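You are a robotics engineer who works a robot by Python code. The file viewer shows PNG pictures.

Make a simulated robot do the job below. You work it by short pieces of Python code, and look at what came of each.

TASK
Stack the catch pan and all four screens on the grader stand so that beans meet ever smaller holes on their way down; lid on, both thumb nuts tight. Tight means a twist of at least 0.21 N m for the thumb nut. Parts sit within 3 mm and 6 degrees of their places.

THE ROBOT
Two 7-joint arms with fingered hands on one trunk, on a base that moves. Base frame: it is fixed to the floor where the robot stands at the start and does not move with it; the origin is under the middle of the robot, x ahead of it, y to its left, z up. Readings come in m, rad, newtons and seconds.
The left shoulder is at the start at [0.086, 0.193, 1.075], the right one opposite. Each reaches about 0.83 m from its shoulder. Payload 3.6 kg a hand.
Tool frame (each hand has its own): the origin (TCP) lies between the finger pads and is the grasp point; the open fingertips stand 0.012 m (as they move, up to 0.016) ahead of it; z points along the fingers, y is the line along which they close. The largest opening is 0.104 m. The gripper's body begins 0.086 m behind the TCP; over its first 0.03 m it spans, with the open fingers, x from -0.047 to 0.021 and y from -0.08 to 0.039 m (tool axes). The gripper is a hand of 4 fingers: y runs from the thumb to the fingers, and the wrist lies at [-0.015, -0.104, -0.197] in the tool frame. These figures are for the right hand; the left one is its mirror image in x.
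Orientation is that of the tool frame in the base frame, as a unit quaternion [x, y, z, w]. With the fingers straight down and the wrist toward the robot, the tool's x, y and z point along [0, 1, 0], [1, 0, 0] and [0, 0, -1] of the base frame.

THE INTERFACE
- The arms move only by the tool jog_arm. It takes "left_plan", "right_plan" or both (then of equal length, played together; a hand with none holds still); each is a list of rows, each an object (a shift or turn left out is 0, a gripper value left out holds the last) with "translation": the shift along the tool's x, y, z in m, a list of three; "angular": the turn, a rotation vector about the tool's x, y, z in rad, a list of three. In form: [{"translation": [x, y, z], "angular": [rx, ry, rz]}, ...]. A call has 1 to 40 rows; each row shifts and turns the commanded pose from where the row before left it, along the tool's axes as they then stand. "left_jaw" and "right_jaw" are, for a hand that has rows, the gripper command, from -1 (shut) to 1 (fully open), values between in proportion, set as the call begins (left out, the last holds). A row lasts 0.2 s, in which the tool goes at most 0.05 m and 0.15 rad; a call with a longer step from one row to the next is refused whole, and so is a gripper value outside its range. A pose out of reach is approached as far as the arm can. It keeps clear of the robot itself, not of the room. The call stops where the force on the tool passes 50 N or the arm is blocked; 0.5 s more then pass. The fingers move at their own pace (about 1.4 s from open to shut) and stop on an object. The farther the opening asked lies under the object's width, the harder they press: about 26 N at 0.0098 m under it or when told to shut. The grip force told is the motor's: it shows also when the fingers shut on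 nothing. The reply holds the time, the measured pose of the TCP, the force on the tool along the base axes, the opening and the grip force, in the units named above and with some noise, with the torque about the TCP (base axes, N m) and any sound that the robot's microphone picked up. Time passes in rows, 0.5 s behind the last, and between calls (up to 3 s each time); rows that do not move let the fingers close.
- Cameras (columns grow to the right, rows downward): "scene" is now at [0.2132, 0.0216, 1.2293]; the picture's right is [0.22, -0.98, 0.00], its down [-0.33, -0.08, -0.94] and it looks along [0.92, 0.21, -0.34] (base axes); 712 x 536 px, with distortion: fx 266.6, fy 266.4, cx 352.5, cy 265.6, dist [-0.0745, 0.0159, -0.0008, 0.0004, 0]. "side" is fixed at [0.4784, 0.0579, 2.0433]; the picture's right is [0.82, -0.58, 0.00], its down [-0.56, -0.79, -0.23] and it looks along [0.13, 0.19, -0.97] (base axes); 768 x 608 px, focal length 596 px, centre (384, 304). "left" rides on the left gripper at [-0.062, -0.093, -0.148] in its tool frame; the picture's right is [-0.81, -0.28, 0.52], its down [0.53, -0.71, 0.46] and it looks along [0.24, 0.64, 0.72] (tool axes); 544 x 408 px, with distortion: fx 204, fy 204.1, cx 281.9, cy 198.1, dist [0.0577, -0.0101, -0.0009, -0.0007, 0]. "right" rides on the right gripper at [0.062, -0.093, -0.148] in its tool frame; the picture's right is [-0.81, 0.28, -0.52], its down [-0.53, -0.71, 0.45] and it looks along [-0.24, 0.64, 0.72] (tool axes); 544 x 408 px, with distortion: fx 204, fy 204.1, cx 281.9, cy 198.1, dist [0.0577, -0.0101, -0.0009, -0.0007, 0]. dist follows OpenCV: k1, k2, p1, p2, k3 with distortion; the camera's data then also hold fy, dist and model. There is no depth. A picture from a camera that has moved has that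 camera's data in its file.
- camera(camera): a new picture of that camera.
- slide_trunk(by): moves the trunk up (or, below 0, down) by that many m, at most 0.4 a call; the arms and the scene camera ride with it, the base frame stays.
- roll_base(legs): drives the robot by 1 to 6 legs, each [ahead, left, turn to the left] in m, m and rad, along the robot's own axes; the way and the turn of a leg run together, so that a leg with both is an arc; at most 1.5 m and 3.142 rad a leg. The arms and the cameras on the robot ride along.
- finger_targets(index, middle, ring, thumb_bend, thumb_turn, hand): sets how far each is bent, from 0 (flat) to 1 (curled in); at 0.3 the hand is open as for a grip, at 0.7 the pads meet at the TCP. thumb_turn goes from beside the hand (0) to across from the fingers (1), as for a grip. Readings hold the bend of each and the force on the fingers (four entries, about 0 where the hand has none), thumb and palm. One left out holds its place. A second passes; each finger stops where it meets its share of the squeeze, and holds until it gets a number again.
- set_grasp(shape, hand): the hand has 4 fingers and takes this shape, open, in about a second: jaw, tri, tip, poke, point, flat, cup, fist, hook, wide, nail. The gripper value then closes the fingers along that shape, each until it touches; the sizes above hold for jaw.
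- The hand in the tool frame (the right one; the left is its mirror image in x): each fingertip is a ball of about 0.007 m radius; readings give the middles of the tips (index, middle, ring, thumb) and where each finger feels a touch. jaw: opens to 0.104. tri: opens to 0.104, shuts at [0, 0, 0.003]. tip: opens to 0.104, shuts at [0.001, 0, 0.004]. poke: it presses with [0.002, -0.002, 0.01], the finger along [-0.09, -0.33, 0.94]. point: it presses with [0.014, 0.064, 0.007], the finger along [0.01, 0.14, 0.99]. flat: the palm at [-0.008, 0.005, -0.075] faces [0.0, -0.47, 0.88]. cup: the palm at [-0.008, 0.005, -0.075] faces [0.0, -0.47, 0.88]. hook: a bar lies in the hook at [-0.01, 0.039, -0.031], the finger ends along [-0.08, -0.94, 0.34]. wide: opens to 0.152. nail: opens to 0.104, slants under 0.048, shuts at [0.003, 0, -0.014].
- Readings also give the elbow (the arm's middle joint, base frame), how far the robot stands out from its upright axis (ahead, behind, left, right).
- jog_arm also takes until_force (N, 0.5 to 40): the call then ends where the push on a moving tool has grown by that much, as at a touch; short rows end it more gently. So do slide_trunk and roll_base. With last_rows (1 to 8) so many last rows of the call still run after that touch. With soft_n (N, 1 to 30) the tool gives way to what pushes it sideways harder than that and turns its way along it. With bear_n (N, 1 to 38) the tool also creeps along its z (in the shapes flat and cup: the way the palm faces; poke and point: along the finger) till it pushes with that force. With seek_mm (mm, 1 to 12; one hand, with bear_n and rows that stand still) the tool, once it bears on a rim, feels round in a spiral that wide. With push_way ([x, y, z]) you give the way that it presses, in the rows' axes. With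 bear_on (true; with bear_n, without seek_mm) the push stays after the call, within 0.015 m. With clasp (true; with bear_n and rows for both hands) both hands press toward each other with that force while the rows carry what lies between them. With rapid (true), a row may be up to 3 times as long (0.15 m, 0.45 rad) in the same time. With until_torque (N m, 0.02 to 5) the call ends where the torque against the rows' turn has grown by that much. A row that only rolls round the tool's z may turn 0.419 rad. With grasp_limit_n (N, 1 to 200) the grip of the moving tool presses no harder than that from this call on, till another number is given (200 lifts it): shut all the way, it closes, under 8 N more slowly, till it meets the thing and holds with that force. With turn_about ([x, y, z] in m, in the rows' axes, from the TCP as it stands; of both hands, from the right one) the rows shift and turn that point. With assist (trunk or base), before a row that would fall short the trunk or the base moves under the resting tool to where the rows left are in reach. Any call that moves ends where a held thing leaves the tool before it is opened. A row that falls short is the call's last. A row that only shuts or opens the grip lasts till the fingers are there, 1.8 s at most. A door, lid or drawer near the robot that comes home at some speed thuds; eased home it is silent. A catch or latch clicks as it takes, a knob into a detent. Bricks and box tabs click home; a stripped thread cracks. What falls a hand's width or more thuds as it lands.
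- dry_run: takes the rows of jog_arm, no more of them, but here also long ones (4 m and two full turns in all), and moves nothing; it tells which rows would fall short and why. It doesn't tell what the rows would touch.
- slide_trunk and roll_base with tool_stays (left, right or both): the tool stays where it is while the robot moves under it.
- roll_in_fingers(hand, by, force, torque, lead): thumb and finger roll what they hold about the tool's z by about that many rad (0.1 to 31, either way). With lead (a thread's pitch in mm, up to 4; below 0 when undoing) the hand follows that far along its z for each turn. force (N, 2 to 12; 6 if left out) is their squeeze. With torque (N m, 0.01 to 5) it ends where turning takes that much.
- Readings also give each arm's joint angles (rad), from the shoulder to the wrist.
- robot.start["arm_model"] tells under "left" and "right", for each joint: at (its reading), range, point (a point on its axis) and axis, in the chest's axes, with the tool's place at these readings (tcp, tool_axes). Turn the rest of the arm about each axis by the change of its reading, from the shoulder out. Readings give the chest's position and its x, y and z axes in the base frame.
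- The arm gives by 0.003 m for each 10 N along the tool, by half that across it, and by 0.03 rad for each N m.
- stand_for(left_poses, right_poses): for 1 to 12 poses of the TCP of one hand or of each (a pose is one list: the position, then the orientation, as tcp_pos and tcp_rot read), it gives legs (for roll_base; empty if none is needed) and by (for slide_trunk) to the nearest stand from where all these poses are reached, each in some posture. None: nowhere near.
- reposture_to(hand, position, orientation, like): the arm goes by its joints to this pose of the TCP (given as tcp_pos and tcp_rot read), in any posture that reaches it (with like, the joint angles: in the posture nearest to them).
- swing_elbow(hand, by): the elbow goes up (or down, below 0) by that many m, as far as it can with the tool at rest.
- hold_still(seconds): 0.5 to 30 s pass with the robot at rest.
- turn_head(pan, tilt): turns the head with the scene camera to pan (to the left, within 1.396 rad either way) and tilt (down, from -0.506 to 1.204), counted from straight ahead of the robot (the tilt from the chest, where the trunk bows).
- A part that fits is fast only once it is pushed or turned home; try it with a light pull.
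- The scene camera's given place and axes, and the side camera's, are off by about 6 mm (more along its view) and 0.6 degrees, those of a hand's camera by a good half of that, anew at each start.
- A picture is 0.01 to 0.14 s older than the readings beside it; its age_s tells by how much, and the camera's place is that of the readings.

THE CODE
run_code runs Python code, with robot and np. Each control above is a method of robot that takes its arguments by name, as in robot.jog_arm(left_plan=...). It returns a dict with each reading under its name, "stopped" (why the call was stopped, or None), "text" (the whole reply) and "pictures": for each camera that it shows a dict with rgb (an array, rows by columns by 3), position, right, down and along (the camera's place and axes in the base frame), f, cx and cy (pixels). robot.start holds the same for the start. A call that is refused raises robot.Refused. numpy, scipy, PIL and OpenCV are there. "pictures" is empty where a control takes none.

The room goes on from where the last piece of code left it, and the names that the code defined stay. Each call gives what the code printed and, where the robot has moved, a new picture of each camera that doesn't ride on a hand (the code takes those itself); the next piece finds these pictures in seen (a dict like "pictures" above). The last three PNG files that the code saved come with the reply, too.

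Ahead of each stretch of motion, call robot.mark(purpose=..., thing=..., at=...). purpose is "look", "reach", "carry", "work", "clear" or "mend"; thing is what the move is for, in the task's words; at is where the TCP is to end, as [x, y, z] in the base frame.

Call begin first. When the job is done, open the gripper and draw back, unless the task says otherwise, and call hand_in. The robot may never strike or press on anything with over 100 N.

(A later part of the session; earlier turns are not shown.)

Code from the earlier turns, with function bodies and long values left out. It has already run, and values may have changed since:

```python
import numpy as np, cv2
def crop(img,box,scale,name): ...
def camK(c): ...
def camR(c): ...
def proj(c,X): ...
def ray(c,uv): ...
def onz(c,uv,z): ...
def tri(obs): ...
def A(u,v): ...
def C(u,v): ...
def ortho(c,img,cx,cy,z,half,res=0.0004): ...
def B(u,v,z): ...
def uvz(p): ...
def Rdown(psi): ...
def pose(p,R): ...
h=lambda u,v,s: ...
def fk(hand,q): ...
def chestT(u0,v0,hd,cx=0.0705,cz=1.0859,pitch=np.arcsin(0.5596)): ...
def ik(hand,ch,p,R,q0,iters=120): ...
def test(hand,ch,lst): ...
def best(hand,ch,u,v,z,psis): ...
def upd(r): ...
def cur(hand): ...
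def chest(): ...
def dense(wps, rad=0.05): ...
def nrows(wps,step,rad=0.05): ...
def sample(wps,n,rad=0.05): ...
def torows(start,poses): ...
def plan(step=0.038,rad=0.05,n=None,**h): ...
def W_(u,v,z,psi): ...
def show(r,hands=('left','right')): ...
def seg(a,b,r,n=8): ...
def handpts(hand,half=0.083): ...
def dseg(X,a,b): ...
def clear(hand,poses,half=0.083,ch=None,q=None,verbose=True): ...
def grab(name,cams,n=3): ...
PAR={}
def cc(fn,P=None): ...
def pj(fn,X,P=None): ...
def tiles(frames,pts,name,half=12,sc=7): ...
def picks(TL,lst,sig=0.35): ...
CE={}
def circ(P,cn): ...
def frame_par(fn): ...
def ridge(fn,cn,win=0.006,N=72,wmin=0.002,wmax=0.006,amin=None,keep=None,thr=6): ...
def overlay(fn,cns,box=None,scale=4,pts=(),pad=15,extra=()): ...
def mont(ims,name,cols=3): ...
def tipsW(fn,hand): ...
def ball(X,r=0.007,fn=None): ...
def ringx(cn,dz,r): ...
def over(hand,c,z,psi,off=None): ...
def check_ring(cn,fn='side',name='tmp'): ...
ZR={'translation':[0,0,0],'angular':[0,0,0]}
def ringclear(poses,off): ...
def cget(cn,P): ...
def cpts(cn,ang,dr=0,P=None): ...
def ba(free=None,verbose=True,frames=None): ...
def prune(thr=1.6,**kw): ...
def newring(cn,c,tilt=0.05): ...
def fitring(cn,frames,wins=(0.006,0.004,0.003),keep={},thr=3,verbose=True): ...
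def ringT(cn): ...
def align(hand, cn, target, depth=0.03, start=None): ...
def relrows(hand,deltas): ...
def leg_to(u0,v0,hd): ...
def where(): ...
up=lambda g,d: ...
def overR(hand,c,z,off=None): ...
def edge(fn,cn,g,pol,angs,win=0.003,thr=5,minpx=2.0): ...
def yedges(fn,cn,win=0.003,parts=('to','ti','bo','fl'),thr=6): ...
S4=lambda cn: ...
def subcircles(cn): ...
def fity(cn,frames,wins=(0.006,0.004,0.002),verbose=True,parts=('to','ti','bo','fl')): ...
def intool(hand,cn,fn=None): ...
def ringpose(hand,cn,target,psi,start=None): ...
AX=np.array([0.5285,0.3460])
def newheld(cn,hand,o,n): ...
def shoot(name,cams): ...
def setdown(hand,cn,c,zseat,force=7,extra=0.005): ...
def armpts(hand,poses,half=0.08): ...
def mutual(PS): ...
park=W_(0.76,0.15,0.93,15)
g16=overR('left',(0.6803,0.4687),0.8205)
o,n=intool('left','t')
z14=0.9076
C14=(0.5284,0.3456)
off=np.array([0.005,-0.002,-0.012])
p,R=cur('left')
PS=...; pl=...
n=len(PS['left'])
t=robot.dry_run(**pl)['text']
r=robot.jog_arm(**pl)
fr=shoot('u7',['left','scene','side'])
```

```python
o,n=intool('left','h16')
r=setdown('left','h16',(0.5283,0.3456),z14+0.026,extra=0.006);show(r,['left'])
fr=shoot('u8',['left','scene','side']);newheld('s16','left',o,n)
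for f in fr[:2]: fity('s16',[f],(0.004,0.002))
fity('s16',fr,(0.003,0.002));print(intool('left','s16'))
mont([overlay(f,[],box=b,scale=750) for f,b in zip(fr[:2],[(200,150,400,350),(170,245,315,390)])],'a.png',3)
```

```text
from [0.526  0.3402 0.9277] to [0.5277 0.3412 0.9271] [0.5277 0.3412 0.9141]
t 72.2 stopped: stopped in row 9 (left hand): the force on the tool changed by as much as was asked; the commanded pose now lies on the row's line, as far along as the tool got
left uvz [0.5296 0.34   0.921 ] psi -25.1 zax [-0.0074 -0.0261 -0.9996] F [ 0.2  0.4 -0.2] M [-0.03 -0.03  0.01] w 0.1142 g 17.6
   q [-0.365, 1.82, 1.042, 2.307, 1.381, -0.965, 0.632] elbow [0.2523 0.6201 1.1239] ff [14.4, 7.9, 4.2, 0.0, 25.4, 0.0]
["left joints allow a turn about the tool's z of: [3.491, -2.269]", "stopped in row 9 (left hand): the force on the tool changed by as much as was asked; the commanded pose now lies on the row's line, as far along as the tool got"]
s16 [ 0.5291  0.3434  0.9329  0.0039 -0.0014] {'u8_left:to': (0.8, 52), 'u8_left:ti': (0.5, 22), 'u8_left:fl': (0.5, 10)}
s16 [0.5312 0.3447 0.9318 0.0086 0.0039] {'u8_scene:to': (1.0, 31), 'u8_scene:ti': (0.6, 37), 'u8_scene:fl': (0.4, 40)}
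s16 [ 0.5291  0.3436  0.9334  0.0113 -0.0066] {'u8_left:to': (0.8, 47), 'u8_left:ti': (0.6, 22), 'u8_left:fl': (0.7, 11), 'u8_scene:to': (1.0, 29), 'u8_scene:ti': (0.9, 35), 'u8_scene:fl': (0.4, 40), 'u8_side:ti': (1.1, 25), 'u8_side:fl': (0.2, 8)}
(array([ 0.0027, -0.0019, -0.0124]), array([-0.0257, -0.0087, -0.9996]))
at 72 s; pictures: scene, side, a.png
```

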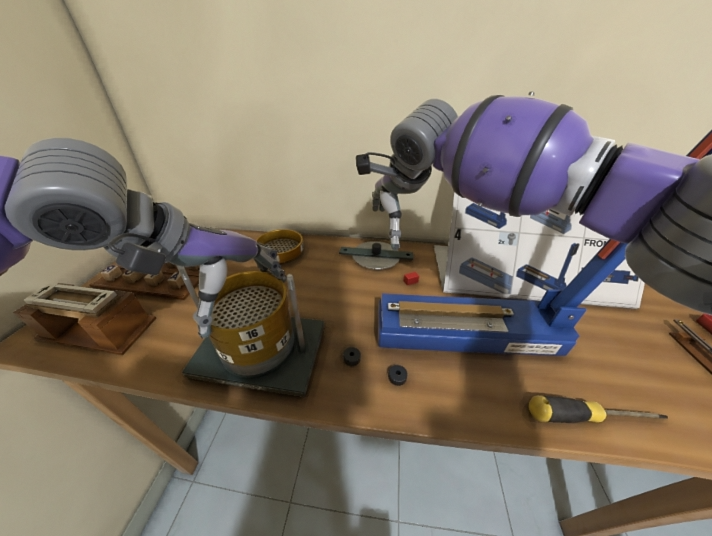

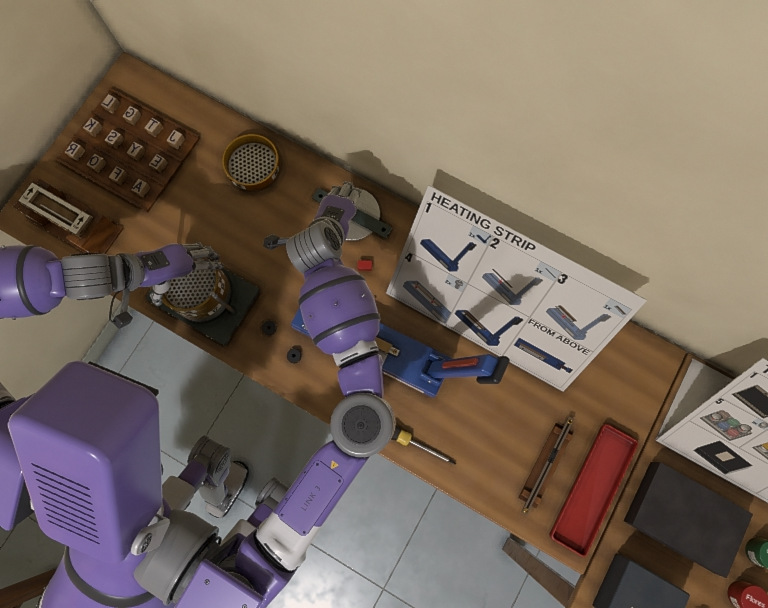

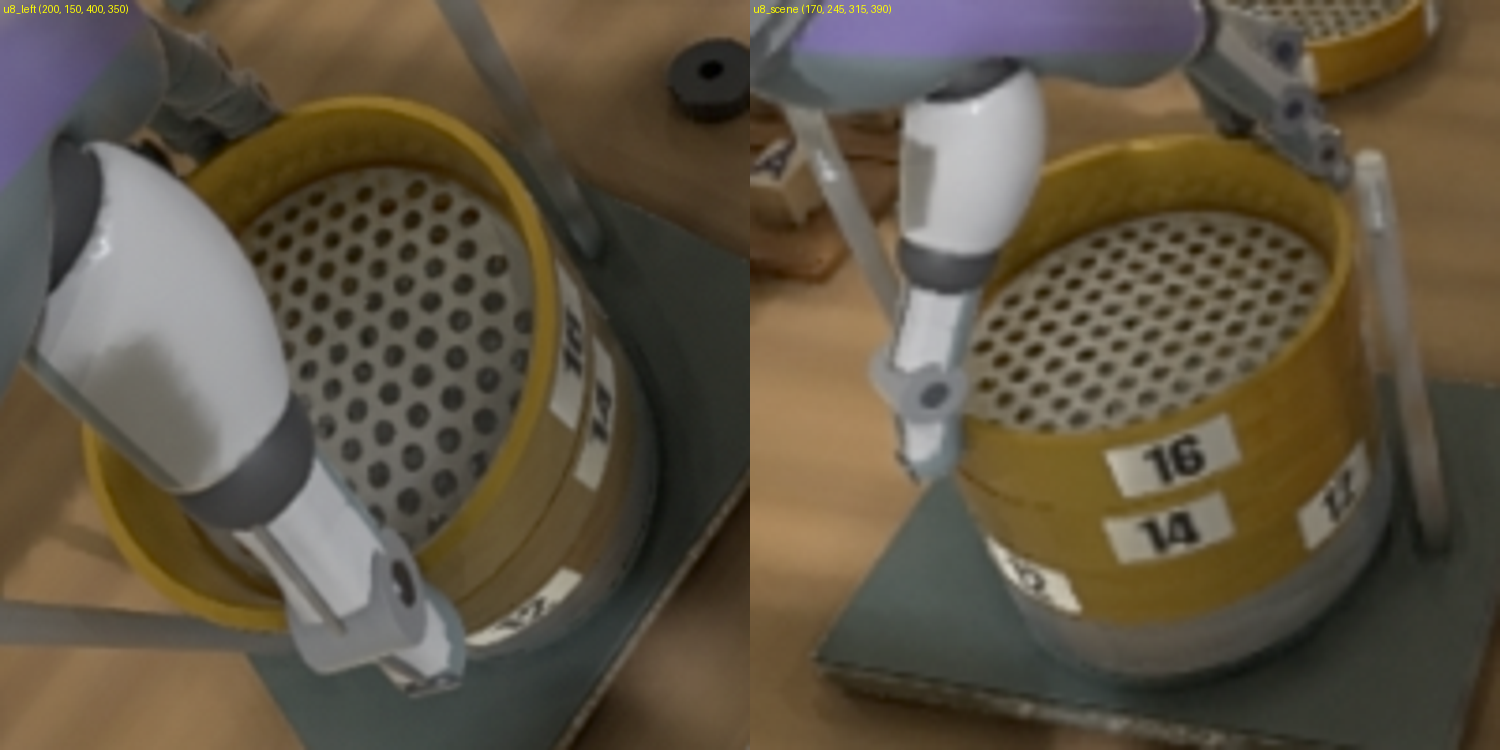

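```python
o,n=intool('left','s16')
r=robot.jog_arm(left_plan=relrows('left',[(-0.0007,0.0012,0)]*2),until_force=5);show(r,['left'])
fr=shoot('u9',['left','scene','side']);newheld('s16b','left',o,n)
for f in fr[:2]: fity('s16b',[f],(0.004,0.002))
fity('s16b',fr,(0.003,0.002));print(intool('left','s16b'))
ch=chestT(0.122,0.135,0)
for psi in(-35,-25,-15,-5):
    print(psi,end=' ');clear('left',[over('left',PAR['c_18'],z,psi) for z in(.9,.86,.822)],0.079,ch)
for psi in(-45,-35):
    print(psi,end=' ');clear('left',[over('left',AX,z,psi) for z in(1.0,.97,.946)],0.079,ch)
for psi in(0,10,20,30):
    print(psi,end=' ');clear('right',[W_(.8457,.168,z,psi) for z in(.9,.86,.831)],0.03,ch);clear('right',[W_(*AX,z,psi) for z in(1.02,1.0,.975)],0.03,ch)
```

```text
t 72.9 stopped: None
left uvz [0.5275 0.342  0.9224] psi -25.2 zax [-0.0119 -0.0257 -0.9996] F [ 1.1 -1.4  0.7] M [-0.04 -0.14  0.02] w 0.1142 g 18.0
   q [-0.361, 1.81, 1.042, 2.306, 1.395, -0.967, 0.616] elbow [0.2463 0.6181 1.1255] ff [14.6, 8.0, 4.4, 0.0, 24.6, 0.0]
["left joints allow a turn about the tool's z of: [3.491, -2.269]"]
s16b [ 0.5287  0.346   0.9336 -0.0032 -0.0008] {'u9_left:to': (0.9, 54), 'u9_left:ti': (0.5, 22), 'u9_left:fl': (0.7, 10)}
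s16b [0.5308 0.3477 0.9309 0.0092 0.0062] {'u9_scene:to': (1.2, 35), 'u9_scene:ti': (0.7, 37), 'u9_scene:fl': (0.3, 46)}
s16b [0.5287 0.346  0.9336 0.0012 0.0005] {'u9_left:to': (0.8, 52), 'u9_left:ti': (0.5, 22), 'u9_left:fl': (0.7, 12), 'u9_scene:to': (1.2, 33), 'u9_scene:ti': (0.7, 37), 'u9_scene:fl': (0.3, 46), 'u9_side:ti': (0.9, 30), 'u9_side:fl': (0.8, 8)}
(array([ 0.0038, -0.0006, -0.0113]), array([-0.0293, -0.0007, -0.9996]))
-35 left margin (np.float64(0.1), 2, np.int64(2)) q [-0.96  2.46  1.29  0.84  2.15 -0.82 -0.65] elbow [0.47 0.5  1.07] {('rodL', 'arm'): (0.038, 2, 8)}
-25 left margin (np.float64(0.13), 2, np.int64(2)) q [-0.9   2.43  1.18  0.97  2.01 -0.7  -0.32] elbow [0.46 0.51 1.08] {('rodL', 'arm'): (0.044, 2, 7)}
-15 left margin (np.float64(0.14), 2, np.int64(2)) q [-0.85  2.43  1.09  1.07  1.83 -0.63  0.05] elbow [0.46 0.51 1.09] {('rodL', 'arm'): (0.047, 2, 6)}
-5 left margin (np.float64(0.12), 2, np.int64(2)) q [-0.81  2.44  1.03  1.14  1.62 -0.63  0.43] elbow [0.46 0.51 1.1 ] {('rodL', 'arm'): (0.045, 2, 6)}
-45 left margin (np.float64(0.14), 2, np.int64(4)) q [-0.18  1.69  1.02  2.37  1.71 -1.03  0.14] elbow [0.26 0.63 1.11] {('rodR', 'hand'): (0.031, 2, 5), ('rodL', 'hand'): (0.041, 2, 32)}
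-35 left margin (np.float64(0.08), 2, np.int64(4)) q [-0.16  1.69  1.01  2.43  1.57 -1.06  0.41] elbow [0.26 0.63 1.11] {('rodR', 'hand'): (0.043, 2, 5), ('rodL', 'hand'): (0.052, 2, 32)}
0 right margin (np.float64(0.41), 2, np.int64(2)) q [ 2.14  0.01 -1.73  0.81 -2.01  1.02 -2.16] elbow [ 0.52 -0.03  1.06] {}
right margin (np.float64(0.15), 2, np.int64(2)) q [ 2.59 -0.25 -1.57  1.63 -1.78  1.63 -1.27] elbow [0.48 0.05 1.2 ] {('rodR', 'hand'): (0.045, 2, 18)}
10 right margin (np.float64(0.46), 2, np.int64(2)) q [ 2.13  0.06 -1.7   0.84 -1.94  0.94 -2.37] elbow [ 0.52 -0.05  1.06] {}
right margin (np.float64(0.21), 0, np.int64(2)) q [ 2.56 -0.19 -1.55  1.69 -1.83  1.57 -1.41] elbow [0.49 0.03 1.19] {('rodR', 'hand'): (0.052, 2, 18), ('rodL', 'hand'): (0.059, 2, 0)}
20 right margin (np.float64(0.34), 0, np.int64(7)) q [ 2.12  0.08 -1.67  0.82 -1.84  0.88 -2.62] elbow [ 0.52 -0.05  1.06] {}
right margin (np.float64(0.27), 2, np.int64(2)) q [ 2.52 -0.13 -1.53  1.74 -1.88  1.49 -1.57] elbow [0.5  0.01 1.18] {('rodL', 'hand'): (0.054, 2, 0), ('rodR', 'hand'): (0.057, 2, 31)}
30 right margin (np.float64(0.06), 0, np.int64(7)) q [ 2.09  0.09 -1.6   0.77 -1.72  0.86 -2.93] elbow [ 0.52 -0.06  1.05] {}
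right margin (np.float64(0.32), 2, np.int64(2)) q [ 2.47 -0.08 -1.5   1.78 -1.9   1.41 -1.74] elbow [ 0.5  -0.    1.17] {('rodL', 'hand'): (0.049, 2, 0), ('rodR', 'hand'): (0.052, 2, 31)}
at 73 s; pictures: scene, side
```

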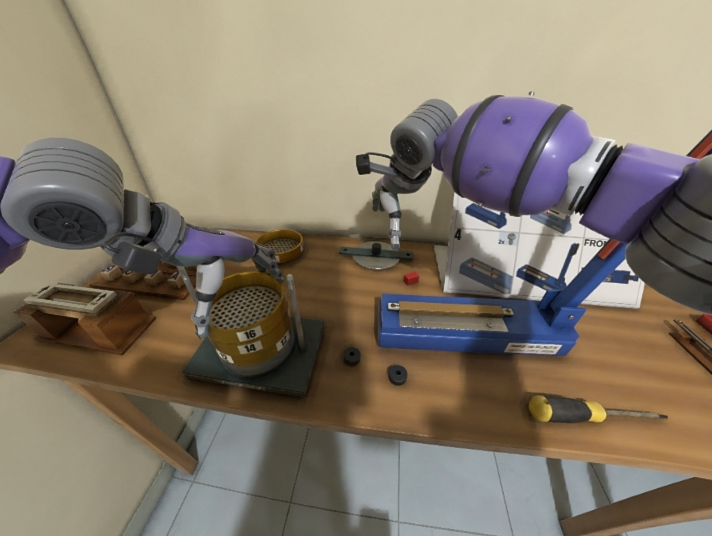

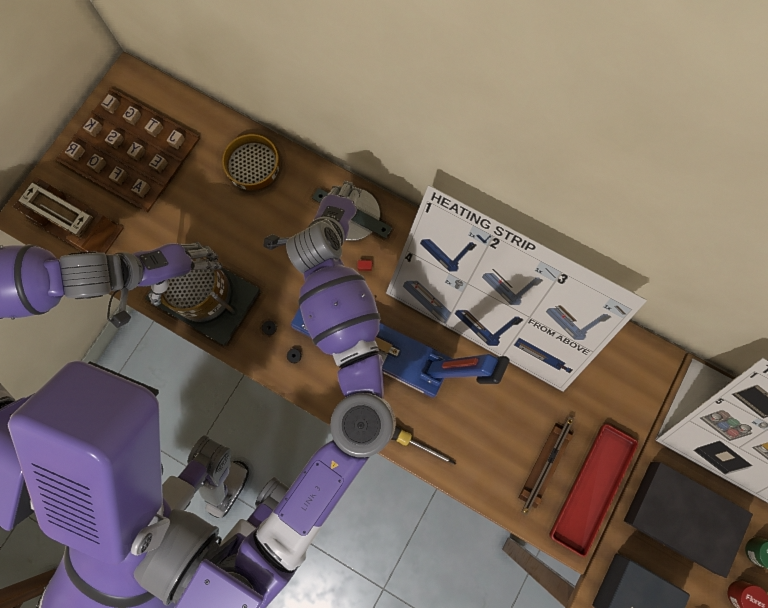

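```python
g18=over('left',PAR['c_18'],0.8205,-20);p,R=cur('left')
pre=(g18[0]+B(-0.051,0,0.065),g18[1])
pl,PS=plan(step=0.036,rad=0.05,left=[(p+[0,0,0.05],R),W_(.68,.355,.975,-20),pre])
clear('left',PS['left'],0.079);n=len(PS['left']);PS['right']=[cur('right')]*n;mutual(PS)
t=robot.dry_run(**pl)['text'];print(t);assert 'short' not in t
robot.mark(purpose='clear',thing='screen 16',at=list(pre[0]))
r=robot.jog_arm(left_plan=[ZR],left_jaw=0.88);show(r,['left'])
p,R=cur('left');pl,PS=plan(step=0.036,rad=0.05,left=[(p+[0,0,0.05],R),W_(.68,.355,.975,-20),pre])
robot.mark(purpose='reach',thing='screen 18',at=list(g18[0]))
r=robot.jog_arm(**pl);show(r,['left'])
if not r['stopped']:
    r=robot.roll_base(legs=[[0.051,0.002,0.0]]);show(r);where()
fr=shoot('v0',['left','scene','side','right'])
newring('s16c',PAR['c_s16b'])
for f in fr[1:3]: fity('s16c',[f],(0.003,0.002))
fity('s16c',fr[1:3],(0.003,0.002))
newring('t',np.r_[PAR['c_18'],PAR['ring'][0]],0.01);fity('t',['v0_left'],(0.004,0.002));print(PAR['c_18'])
mont([overlay('v0_left',S4('t'),scale=600,pad=25)]+[overlay(f,S4('s16c'),scale=600,pad=35) for f in fr[1:3]],'a.png',3)
for k in [k for k in CE if k[1].startswith('t:')]: del CE[k]
T1=tiles(['v0_left','v0_right','v0_scene','v0_side'],['lidL','lidR','nut1','nut2','brass1','rodRt','rodLt'],'c.png')
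```

```text
left margin (np.float64(0.16), 11, np.int64(2)) q [-0.77  2.4   1.15  1.05  1.92 -0.77 -0.12] elbow [0.41 0.51 1.12] {('rodR', 'hand'): (0.052, 0, 6), ('rodL', 'hand'): (0.033, 3, 31)}
mutual [0.13 0.12 0.1  0.1  0.11 0.11 0.12 0.12 0.13 0.14 0.15 0.16]
every row is in reach
left fingertips at the last pose, as now bent (base frame): [[0.602, 0.704, 0.882], [0.6, 0.721, 0.88], [0.595, 0.737, 0.882], [0.469, 0.7, 0.886]]
t 74.3 stopped: None
left uvz [0.5272 0.3424 0.9223] psi -25.2 zax [-0.017  -0.0233 -0.9996] F [0.5 1.2 0.7] M [-0.   -0.03  0.05] w 0.1436 g 0.0
   q [-0.361, 1.812, 1.04, 2.304, 1.398, -0.97, 0.616] elbow [0.2483 0.6191 1.1224] ff [0.0, 0.0, 0.0, 0.0, 0.1, 0.1]
["left joints allow a turn about the tool's z of: [3.491, -2.269]"]
t 77.0 stopped: None
left uvz [0.7834 0.4189 0.8849] psi -20.0 zax [-0.0018 -0.0008 -1.    ] F [0.4 0.2 1.4] M [-0.02 -0.01  0.03] w 0.1434 g 0.0
   q [-0.775, 2.405, 1.168, 1.035, 1.92, -0.787, -0.133] elbow [0.405  0.5104 1.1159] ff [0.0, 0.0, 0.0, 0.1, 0.0, 0.0]
["left joints allow a turn about the tool's z of: [0.349, -1.047]"]
t 78.6 stopped: None
left uvz [0.8313 0.4191 0.8838] psi -19.9 zax [-0.0026  0.0011 -1.    ] F [ 0.4 -0.2 -0.8] M [ 0.01 -0.03 -0.01] w 0.1434 g 0.0
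   q [-0.773, 2.403, 1.164, 1.042, 1.916, -0.782, -0.126] elbow [0.4546 0.5146 1.1168] ff [0.0, 0.0, 0.1, 0.1, 0.0, 0.0]
right uvz [0.811  0.1516 0.9283] psi 15.1 zax [ 0.  0. -1.] F [-0.2 -0.5 -0.5] M [ 0.02 -0.01  0.  ] w 0.1429 g 0.0
   q [2.269, 0.216, -1.587, 1.136, -1.899, 1.119, -2.403] elbow [ 0.5181 -0.1008  1.1125] ff [0.0, 0.1, 0.0, 0.1, 0.0, 0.0]
robot [0.1242 0.1364 0.    ] -0.2 chest [0.1912 0.1325 1.0893]
s16c [ 0.5288  0.3461  0.9325  0.0098 -0.    ] {'v0_scene:to': (0.4, 66), 'v0_scene:ti': (0.6, 39), 'v0_scene:fl': (0.3, 58)}
s16c [ 0.5277  0.3431  0.9431 -0.005  -0.0277] {'v0_side:to': (0.8, 61), 'v0_side:ti': (1.2, 36), 'v0_side:fl': (0.3, 59)}
s16c [ 0.5291  0.3464  0.9338 -0.01   -0.0114] {'v0_scene:to': (0.9, 21), 'v0_scene:ti': (1.1, 7), 'v0_scene:fl': (0.4, 38), 'v0_side:to': (1.1, 53), 'v0_side:ti': (1.1, 36), 'v0_side:fl': (0.5, 59)}
t [ 0.8347  0.42    0.8362  0.0057 -0.0087] {'v0_left:to': (0.5, 44), 'v0_left:ti': (0.5, 27), 'v0_left:fl': (0.6, 21)}
[0.8346 0.4216]
at 79 s; pictures: scene, side, a.png, c.png
```

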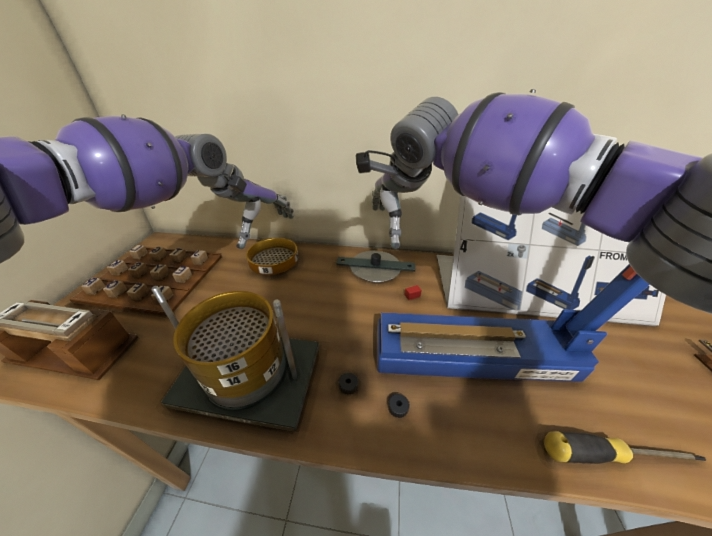

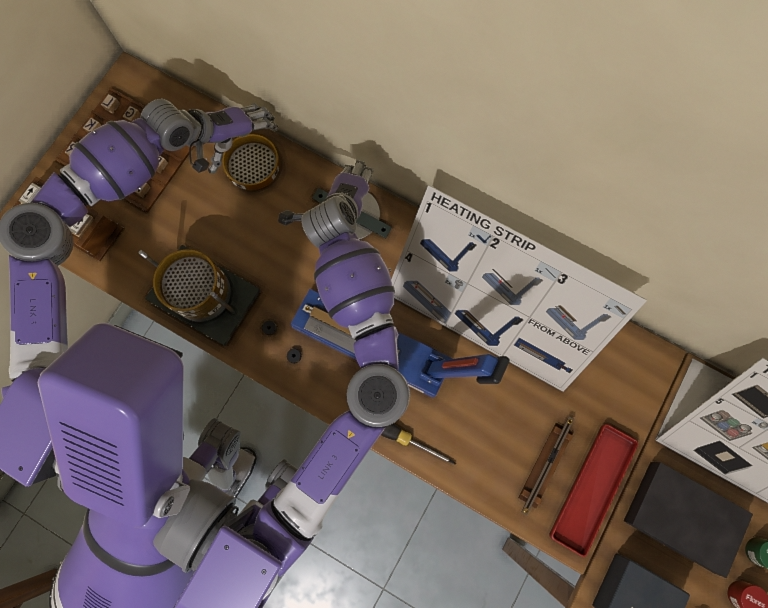

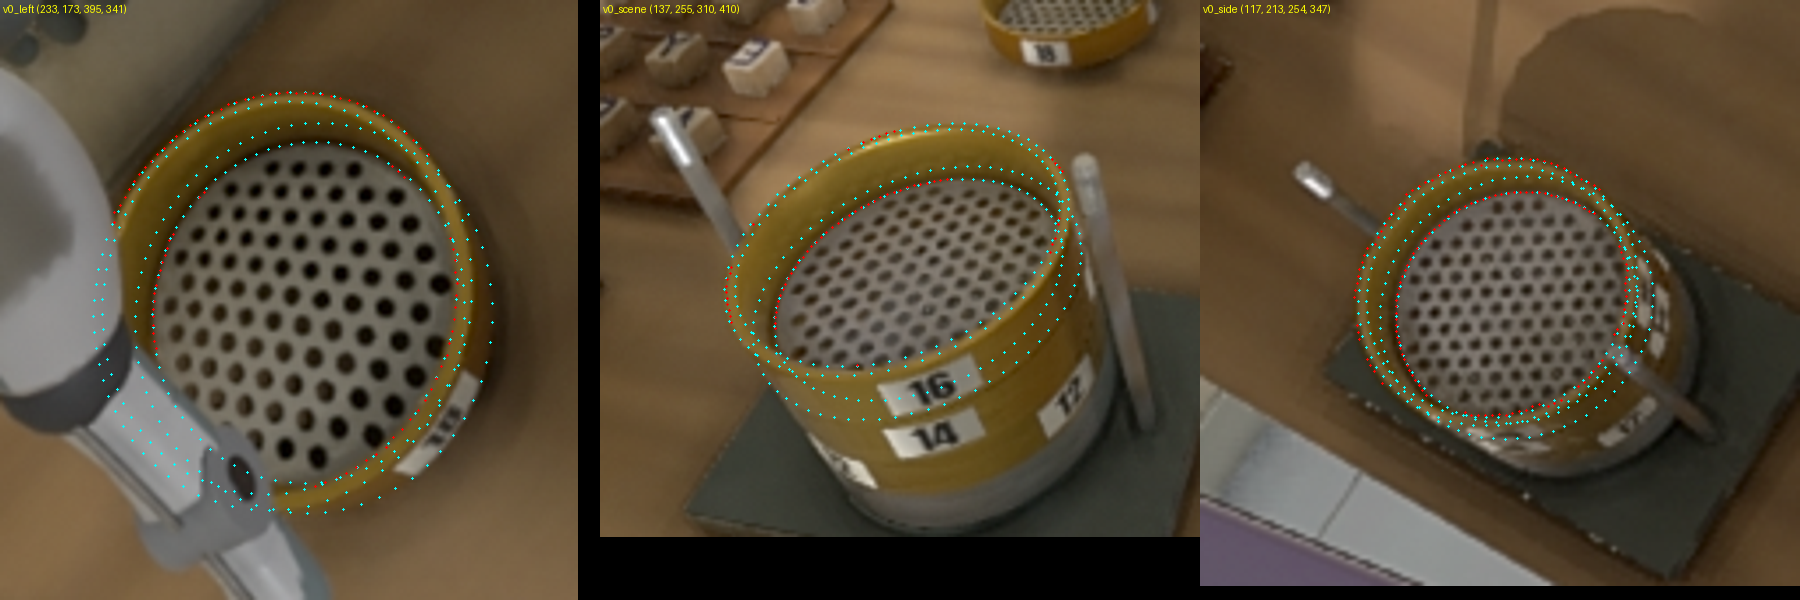

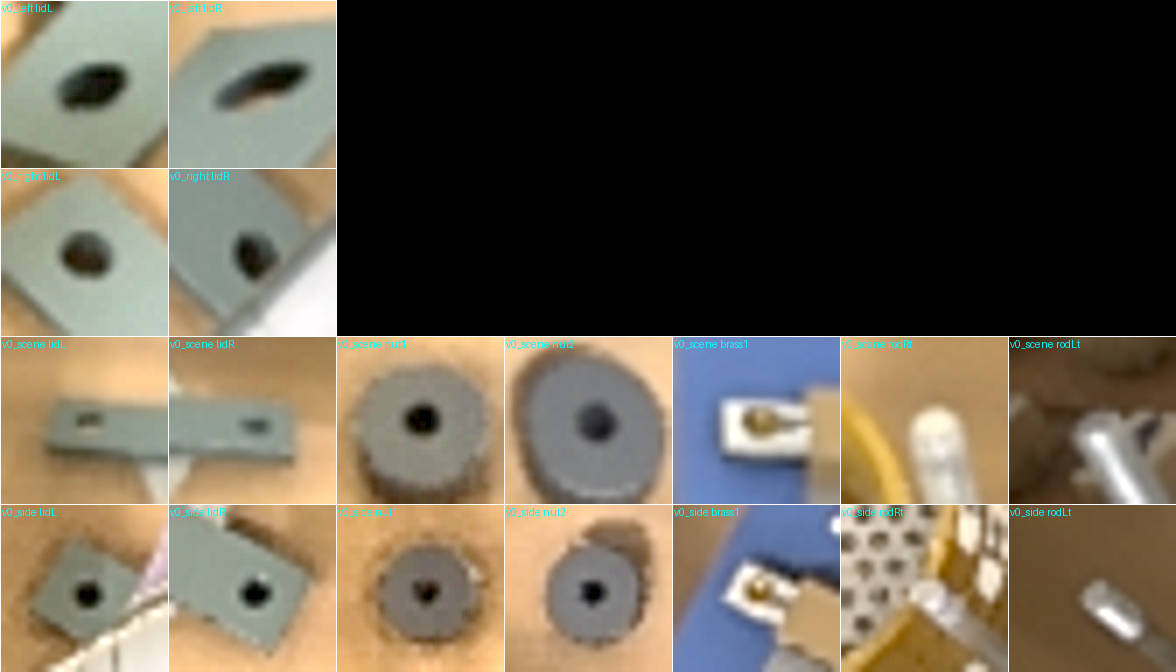

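```python
picks(T1,[(93,86),(262,86),(86,254),(256,256),(90,423),(255,426),(422,419),(595,423),(760,421)],0.3);picks(T1,[(936,421),(1093,434)],0.6)
g18=overR('left',(0.8347,0.4208),0.8205)
pl,PS=plan(step=0.02,left=[g18]);clear('left',PS['left'],0.079)
r=robot.jog_arm(**pl);show(r,['left']);print(uvz(g18[0]))
fr=shoot('v1',['left']);newring('t',np.r_[PAR['c_18'],PAR['ring'][0]],0.01);fity('t',fr,(0.004,0.002));o,n=intool('left','t');print(o)
for k in [k for k in CE if k[1].startswith('t:')]: del CE[k]
if abs(o[0]-0.005)<0.004 and abs(o[1])<0.004 and not r['stopped']:
    r=robot.jog_arm(left_plan=[ZR],left_jaw=-1,grasp_limit_n=18);show(r,['left']);print(r.get('left_touch'))
z16=0.9336;C16=(0.5286,0.3461);p,R=cur('left')
pl,PS=plan(step=0.034,rad=0.05,left=[(p+[0,0,0.08],R),over('left',(0.70,0.38),1.0,-30,off),over('left',C16,1.0,-42,off),over('left',C16,z16+0.038-0.012,-42,off)])
clear('left',PS['left'],0.07);ringclear(PS['left'],off);n=len(PS['left']);PS['right']=[cur('right')]*n;mutual(PS)
t=robot.dry_run(**pl)['text'];print(t)
```

```text
left margin (np.float64(0.14), 5, np.int64(2)) q [-0.88  2.43  1.12  1.02  1.94 -0.65 -0.15] elbow [0.46 0.51 1.09] {('rodL', 'arm'): (0.045, 5, 7)}
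t 80.0 stopped: None
left uvz [0.8351 0.4165 0.8189] psi -19.9 zax [-0.0045  0.0003 -1.    ] F [ 0.1 -0.7  0.6] M [-0.02  0.01  0.  ] w 0.1434 g 0.0
   q [-0.897, 2.429, 1.155, 1.004, 1.92, -0.667, -0.152] elbow [0.4659 0.5078 1.0847] ff [0.0, 0.0, 0.1, 0.0, 0.0, 0.0]
["left joints allow a turn about the tool's z of: [0.349, -1.047]"]
[0.833  0.4161 0.8205]
t [ 0.8346  0.4211  0.8336  0.002  -0.0004] {'v1_left:to': (0.7, 55), 'v1_left:ti': (0.7, 23)}
[ 0.0042 -0.0021 -0.0147]
t 82.1 stopped: None
left uvz [0.833  0.416  0.8205] psi -19.9 zax [-0.0045  0.0003 -1.    ] F [-0.2  1.7  3.5] M [ 0.04  0.23 -0.06] w 0.1138 g 18.4
   q [-0.894, 2.431, 1.157, 0.998, 1.923, -0.675, -0.159] elbow [0.4659 0.5078 1.0847] ff [13.1, 8.1, 2.5, 0.0, 25.7, 0.0]
["left joints allow a turn about the tool's z of: [0.349, -1.047]"]
[[-0.0058, 0.0568, -0.0113], [0.0122, 0.0577, 0.0033], [0.0255, 0.0534, 0.0003], [-0.0014, -0.0643, -0.0109]]
left margin (np.float64(0.14), 0, np.int64(2)) q [-0.08  1.7   0.95  2.37  1.71 -1.05  0.21] elbow [0.26 0.63 1.12] {('rodL', 'arm'): (0.05, 0, 7), ('rodL', 'hand'): (0.028, 11, 27), ('rodR', 'hand'): (0.036, 14, 0)}
ring {'rodL': (0.014, 12), 'rodR': (0.015, 14)}
mutual [0.17 0.16 0.15 0.15 0.15 0.15 0.14 0.13 0.11 0.1  0.09 0.09 0.1  0.12 0.13 0.13]
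every row is in reach
left fingertips at the last pose, as now bent (base frame): [[0.396, 0.505, 0.958], [0.4, 0.522, 0.955], [0.401, 0.539, 0.958], [0.27, 0.549, 0.962]]
at 82 s; pictures: scene, side
```

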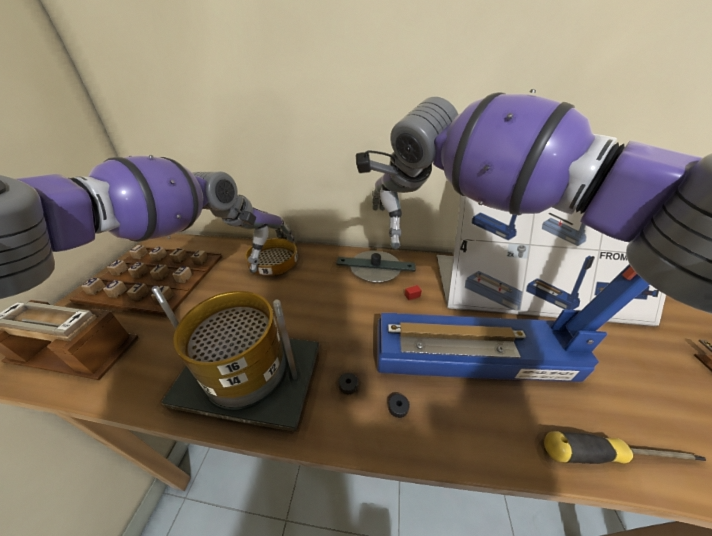

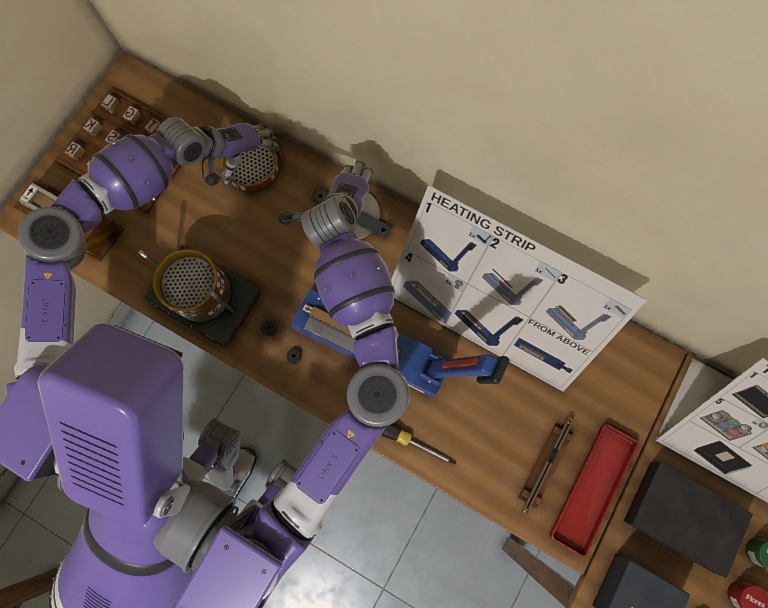

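```python
robot.mark(purpose='carry',thing='screen 18',at=list(PS['left'][-1][0]-[0,0,0.012]))
r=robot.jog_arm(**pl);show(r,['left']);print(uvz(PS['left'][-1][0]))
fr=shoot('v2',['left','scene','side']);newheld('h18','left',np.array([0.004,-0.004,-0.012]),np.array([0,0,-1.]))
for f in fr[:2]: fity('h18',[f])
fity('h18',fr,(0.003,0.002));print(intool('left','h18'))
mont([overlay(f,S4('h18'),scale=620) for f in fr],'a.png',3)
```

```text
t 85.7 stopped: None
left uvz [0.5279 0.3408 0.9565] psi -42.1 zax [ 0.0063 -0.0007 -1.    ] F [ 0.3 -1.2 -1.3] M [ 0.04 -0.02  0.05] w 0.1127 g 18.6
   q [-0.227, 1.684, 1.087, 2.377, 1.688, -1.061, 0.211] elbow [0.2636 0.6288 1.1118] ff [13.8, 7.1, 2.2, 0.0, 22.4, 0.1]
["left joints allow a turn about the tool's z of: [3.491, -0.349]"]
[0.5267 0.341  0.9596]
h18 [ 0.5262  0.3496  0.9705  0.0067 -0.0053] {'v2_left:to': (0.7, 53), 'v2_left:ti': (0.4, 23)}
h18 [ 0.526   0.3481  0.971   0.0165 -0.0027] {'v2_scene:to': (1.2, 37), 'v2_scene:ti': (0.6, 35), 'v2_scene:bo': (0.7, 21), 'v2_scene:fl': (0.6, 53)}
h18 [ 0.5267  0.3495  0.9699  0.0205 -0.0019] {'v2_left:to': (0.9, 51), 'v2_left:ti': (0.5, 23), 'v2_scene:to': (1.3, 38), 'v2_scene:ti': (0.6, 35), 'v2_scene:bo': (0.8, 19), 'v2_scene:fl': (0.6, 53), 'v2_side:to': (1.3, 6), 'v2_side:ti': (0.6, 33), 'v2_side:fl': (0.9, 16)}
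(array([ 0.0056, -0.0067, -0.0134]), array([-0.0087, -0.0113, -0.9999]))
at 86 s; pictures: scene, side, a.png
```

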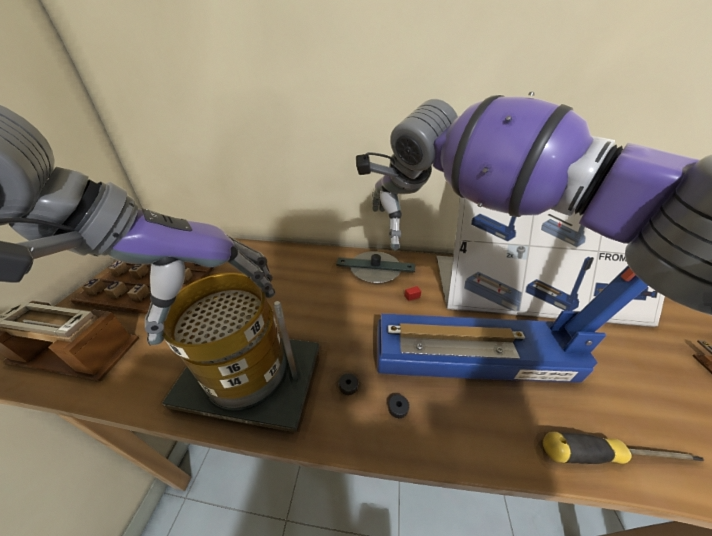

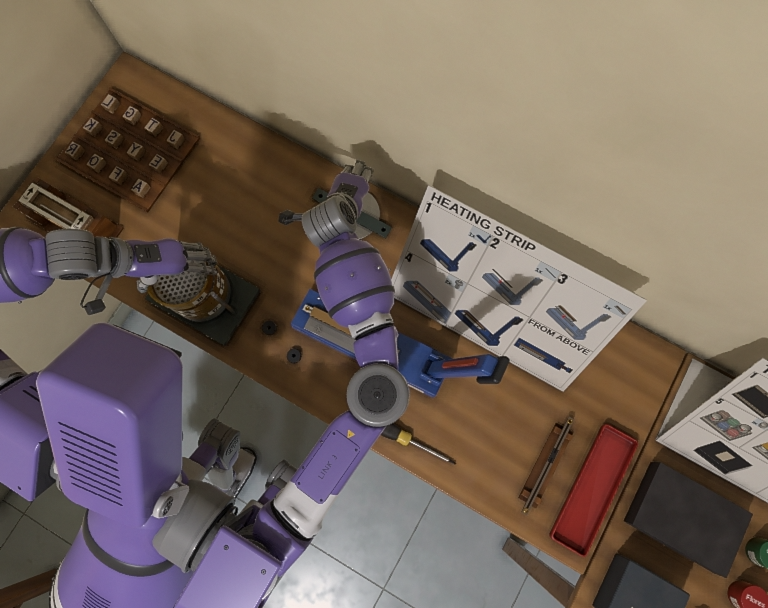

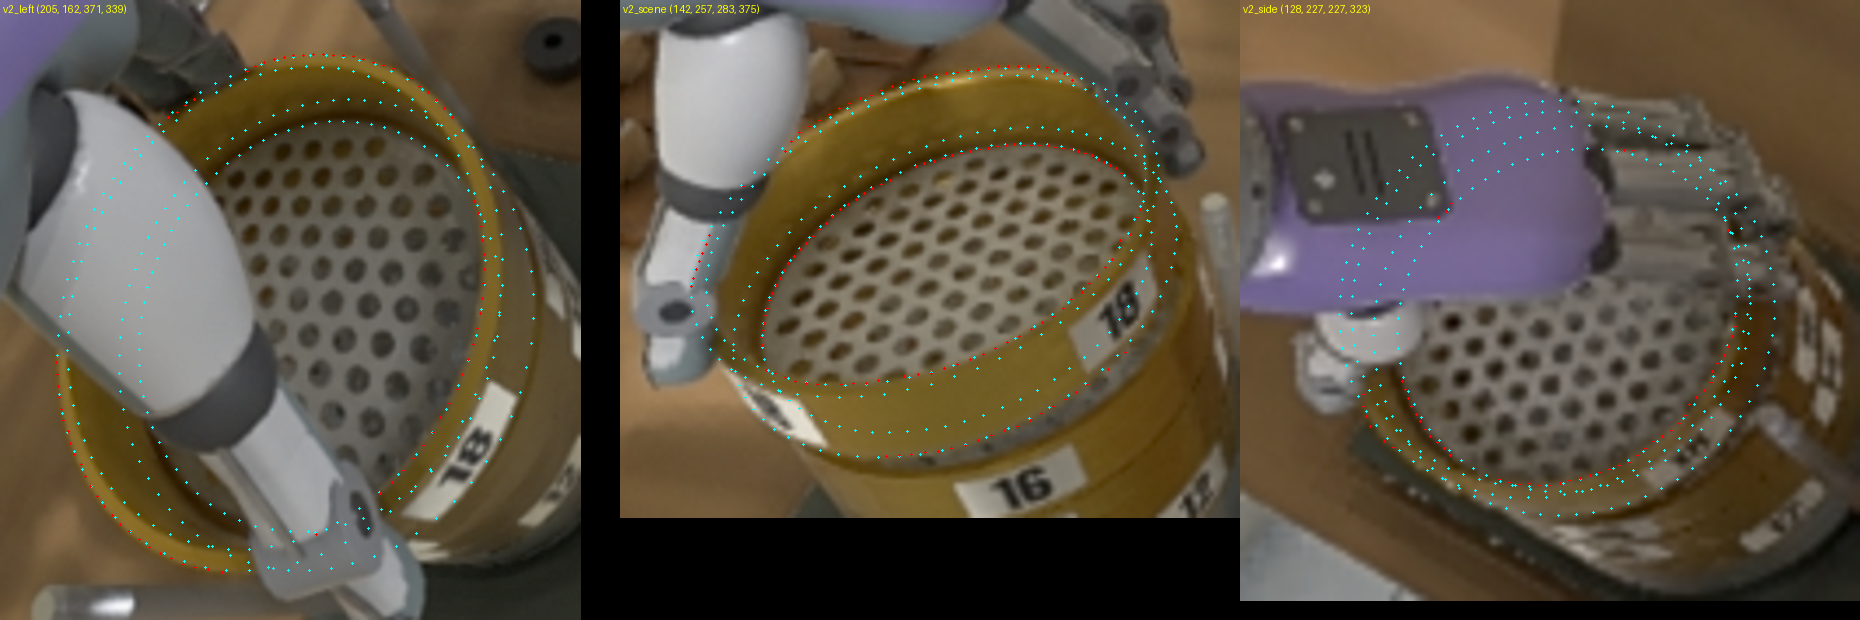

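```python
PAR['c_h18'][:2]=(0.5264,0.3491);PAR['c_h18'][3:]=(0.013,-0.003)
o,n=intool('left','h18')
r=setdown('left','h18',(0.5279,0.3467),z16+0.026,extra=0.006);show(r,['left'])
fr=shoot('v3',['left','scene','side']);newheld('s18','left',o,n)
for f in fr[:2]: fity('s18',[f],(0.004,0.002))
fity('s18',fr,(0.003,0.002));print(intool('left','s18'))
mont([overlay(f,[],box=b,scale=750) for f,b in zip(fr[:2],[(200,150,400,350),(140,250,320,420)])],'a.png',3)
```

```text
from [0.5279 0.3408 0.9565] to [0.5292 0.3384 0.9545] [0.5292 0.3384 0.9402]
t 88.4 stopped: stopped in row 9 (left hand): the force on the tool changed by as much as was asked; the commanded pose now lies on the row's line, as far along as the tool got
left uvz [0.5281 0.3366 0.9454] psi -42.1 zax [-0.0035 -0.0028 -1.    ] F [ 0.1 -0.   0.8] M [ 0.01  0.   -0.01] w 0.113 g 18.6
   q [-0.248, 1.696, 1.059, 2.379, 1.656, -1.028, 0.223] elbow [0.2656 0.6319 1.1126] ff [13.9, 7.3, 3.2, 0.1, 23.9, 0.1]
["left joints allow a turn about the tool's z of: [3.491, -0.349]", "stopped in row 9 (left hand): the force on the tool changed by as much as was asked; the commanded pose now lies on the row's line, as far along as the tool got"]
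s18 [0.5286 0.345  0.9587 0.0047 0.0029] {'v3_left:to': (0.8, 55), 'v3_left:ti': (0.6, 23)}
s18 [ 0.5271  0.3444  0.9605  0.0075 -0.0016] {'v3_scene:to': (1.0, 27), 'v3_scene:ti': (0.5, 38), 'v3_scene:fl': (0.4, 54)}
s18 [0.5283 0.3451 0.9593 0.0047 0.002 ] {'v3_left:to': (0.9, 49), 'v3_left:ti': (0.6, 23), 'v3_scene:to': (1.2, 26), 'v3_scene:ti': (0.7, 38), 'v3_scene:fl': (0.3, 54), 'v3_side:to': (1.0, 9), 'v3_side:ti': (1.0, 28), 'v3_side:bo': (0.8, 13), 'v3_side:fl': (0.9, 15)}
(array([ 0.0064, -0.0056, -0.0139]), array([-0.009 , -0.0029, -1.    ]))
at 88 s; pictures: scene, side, a.png
```

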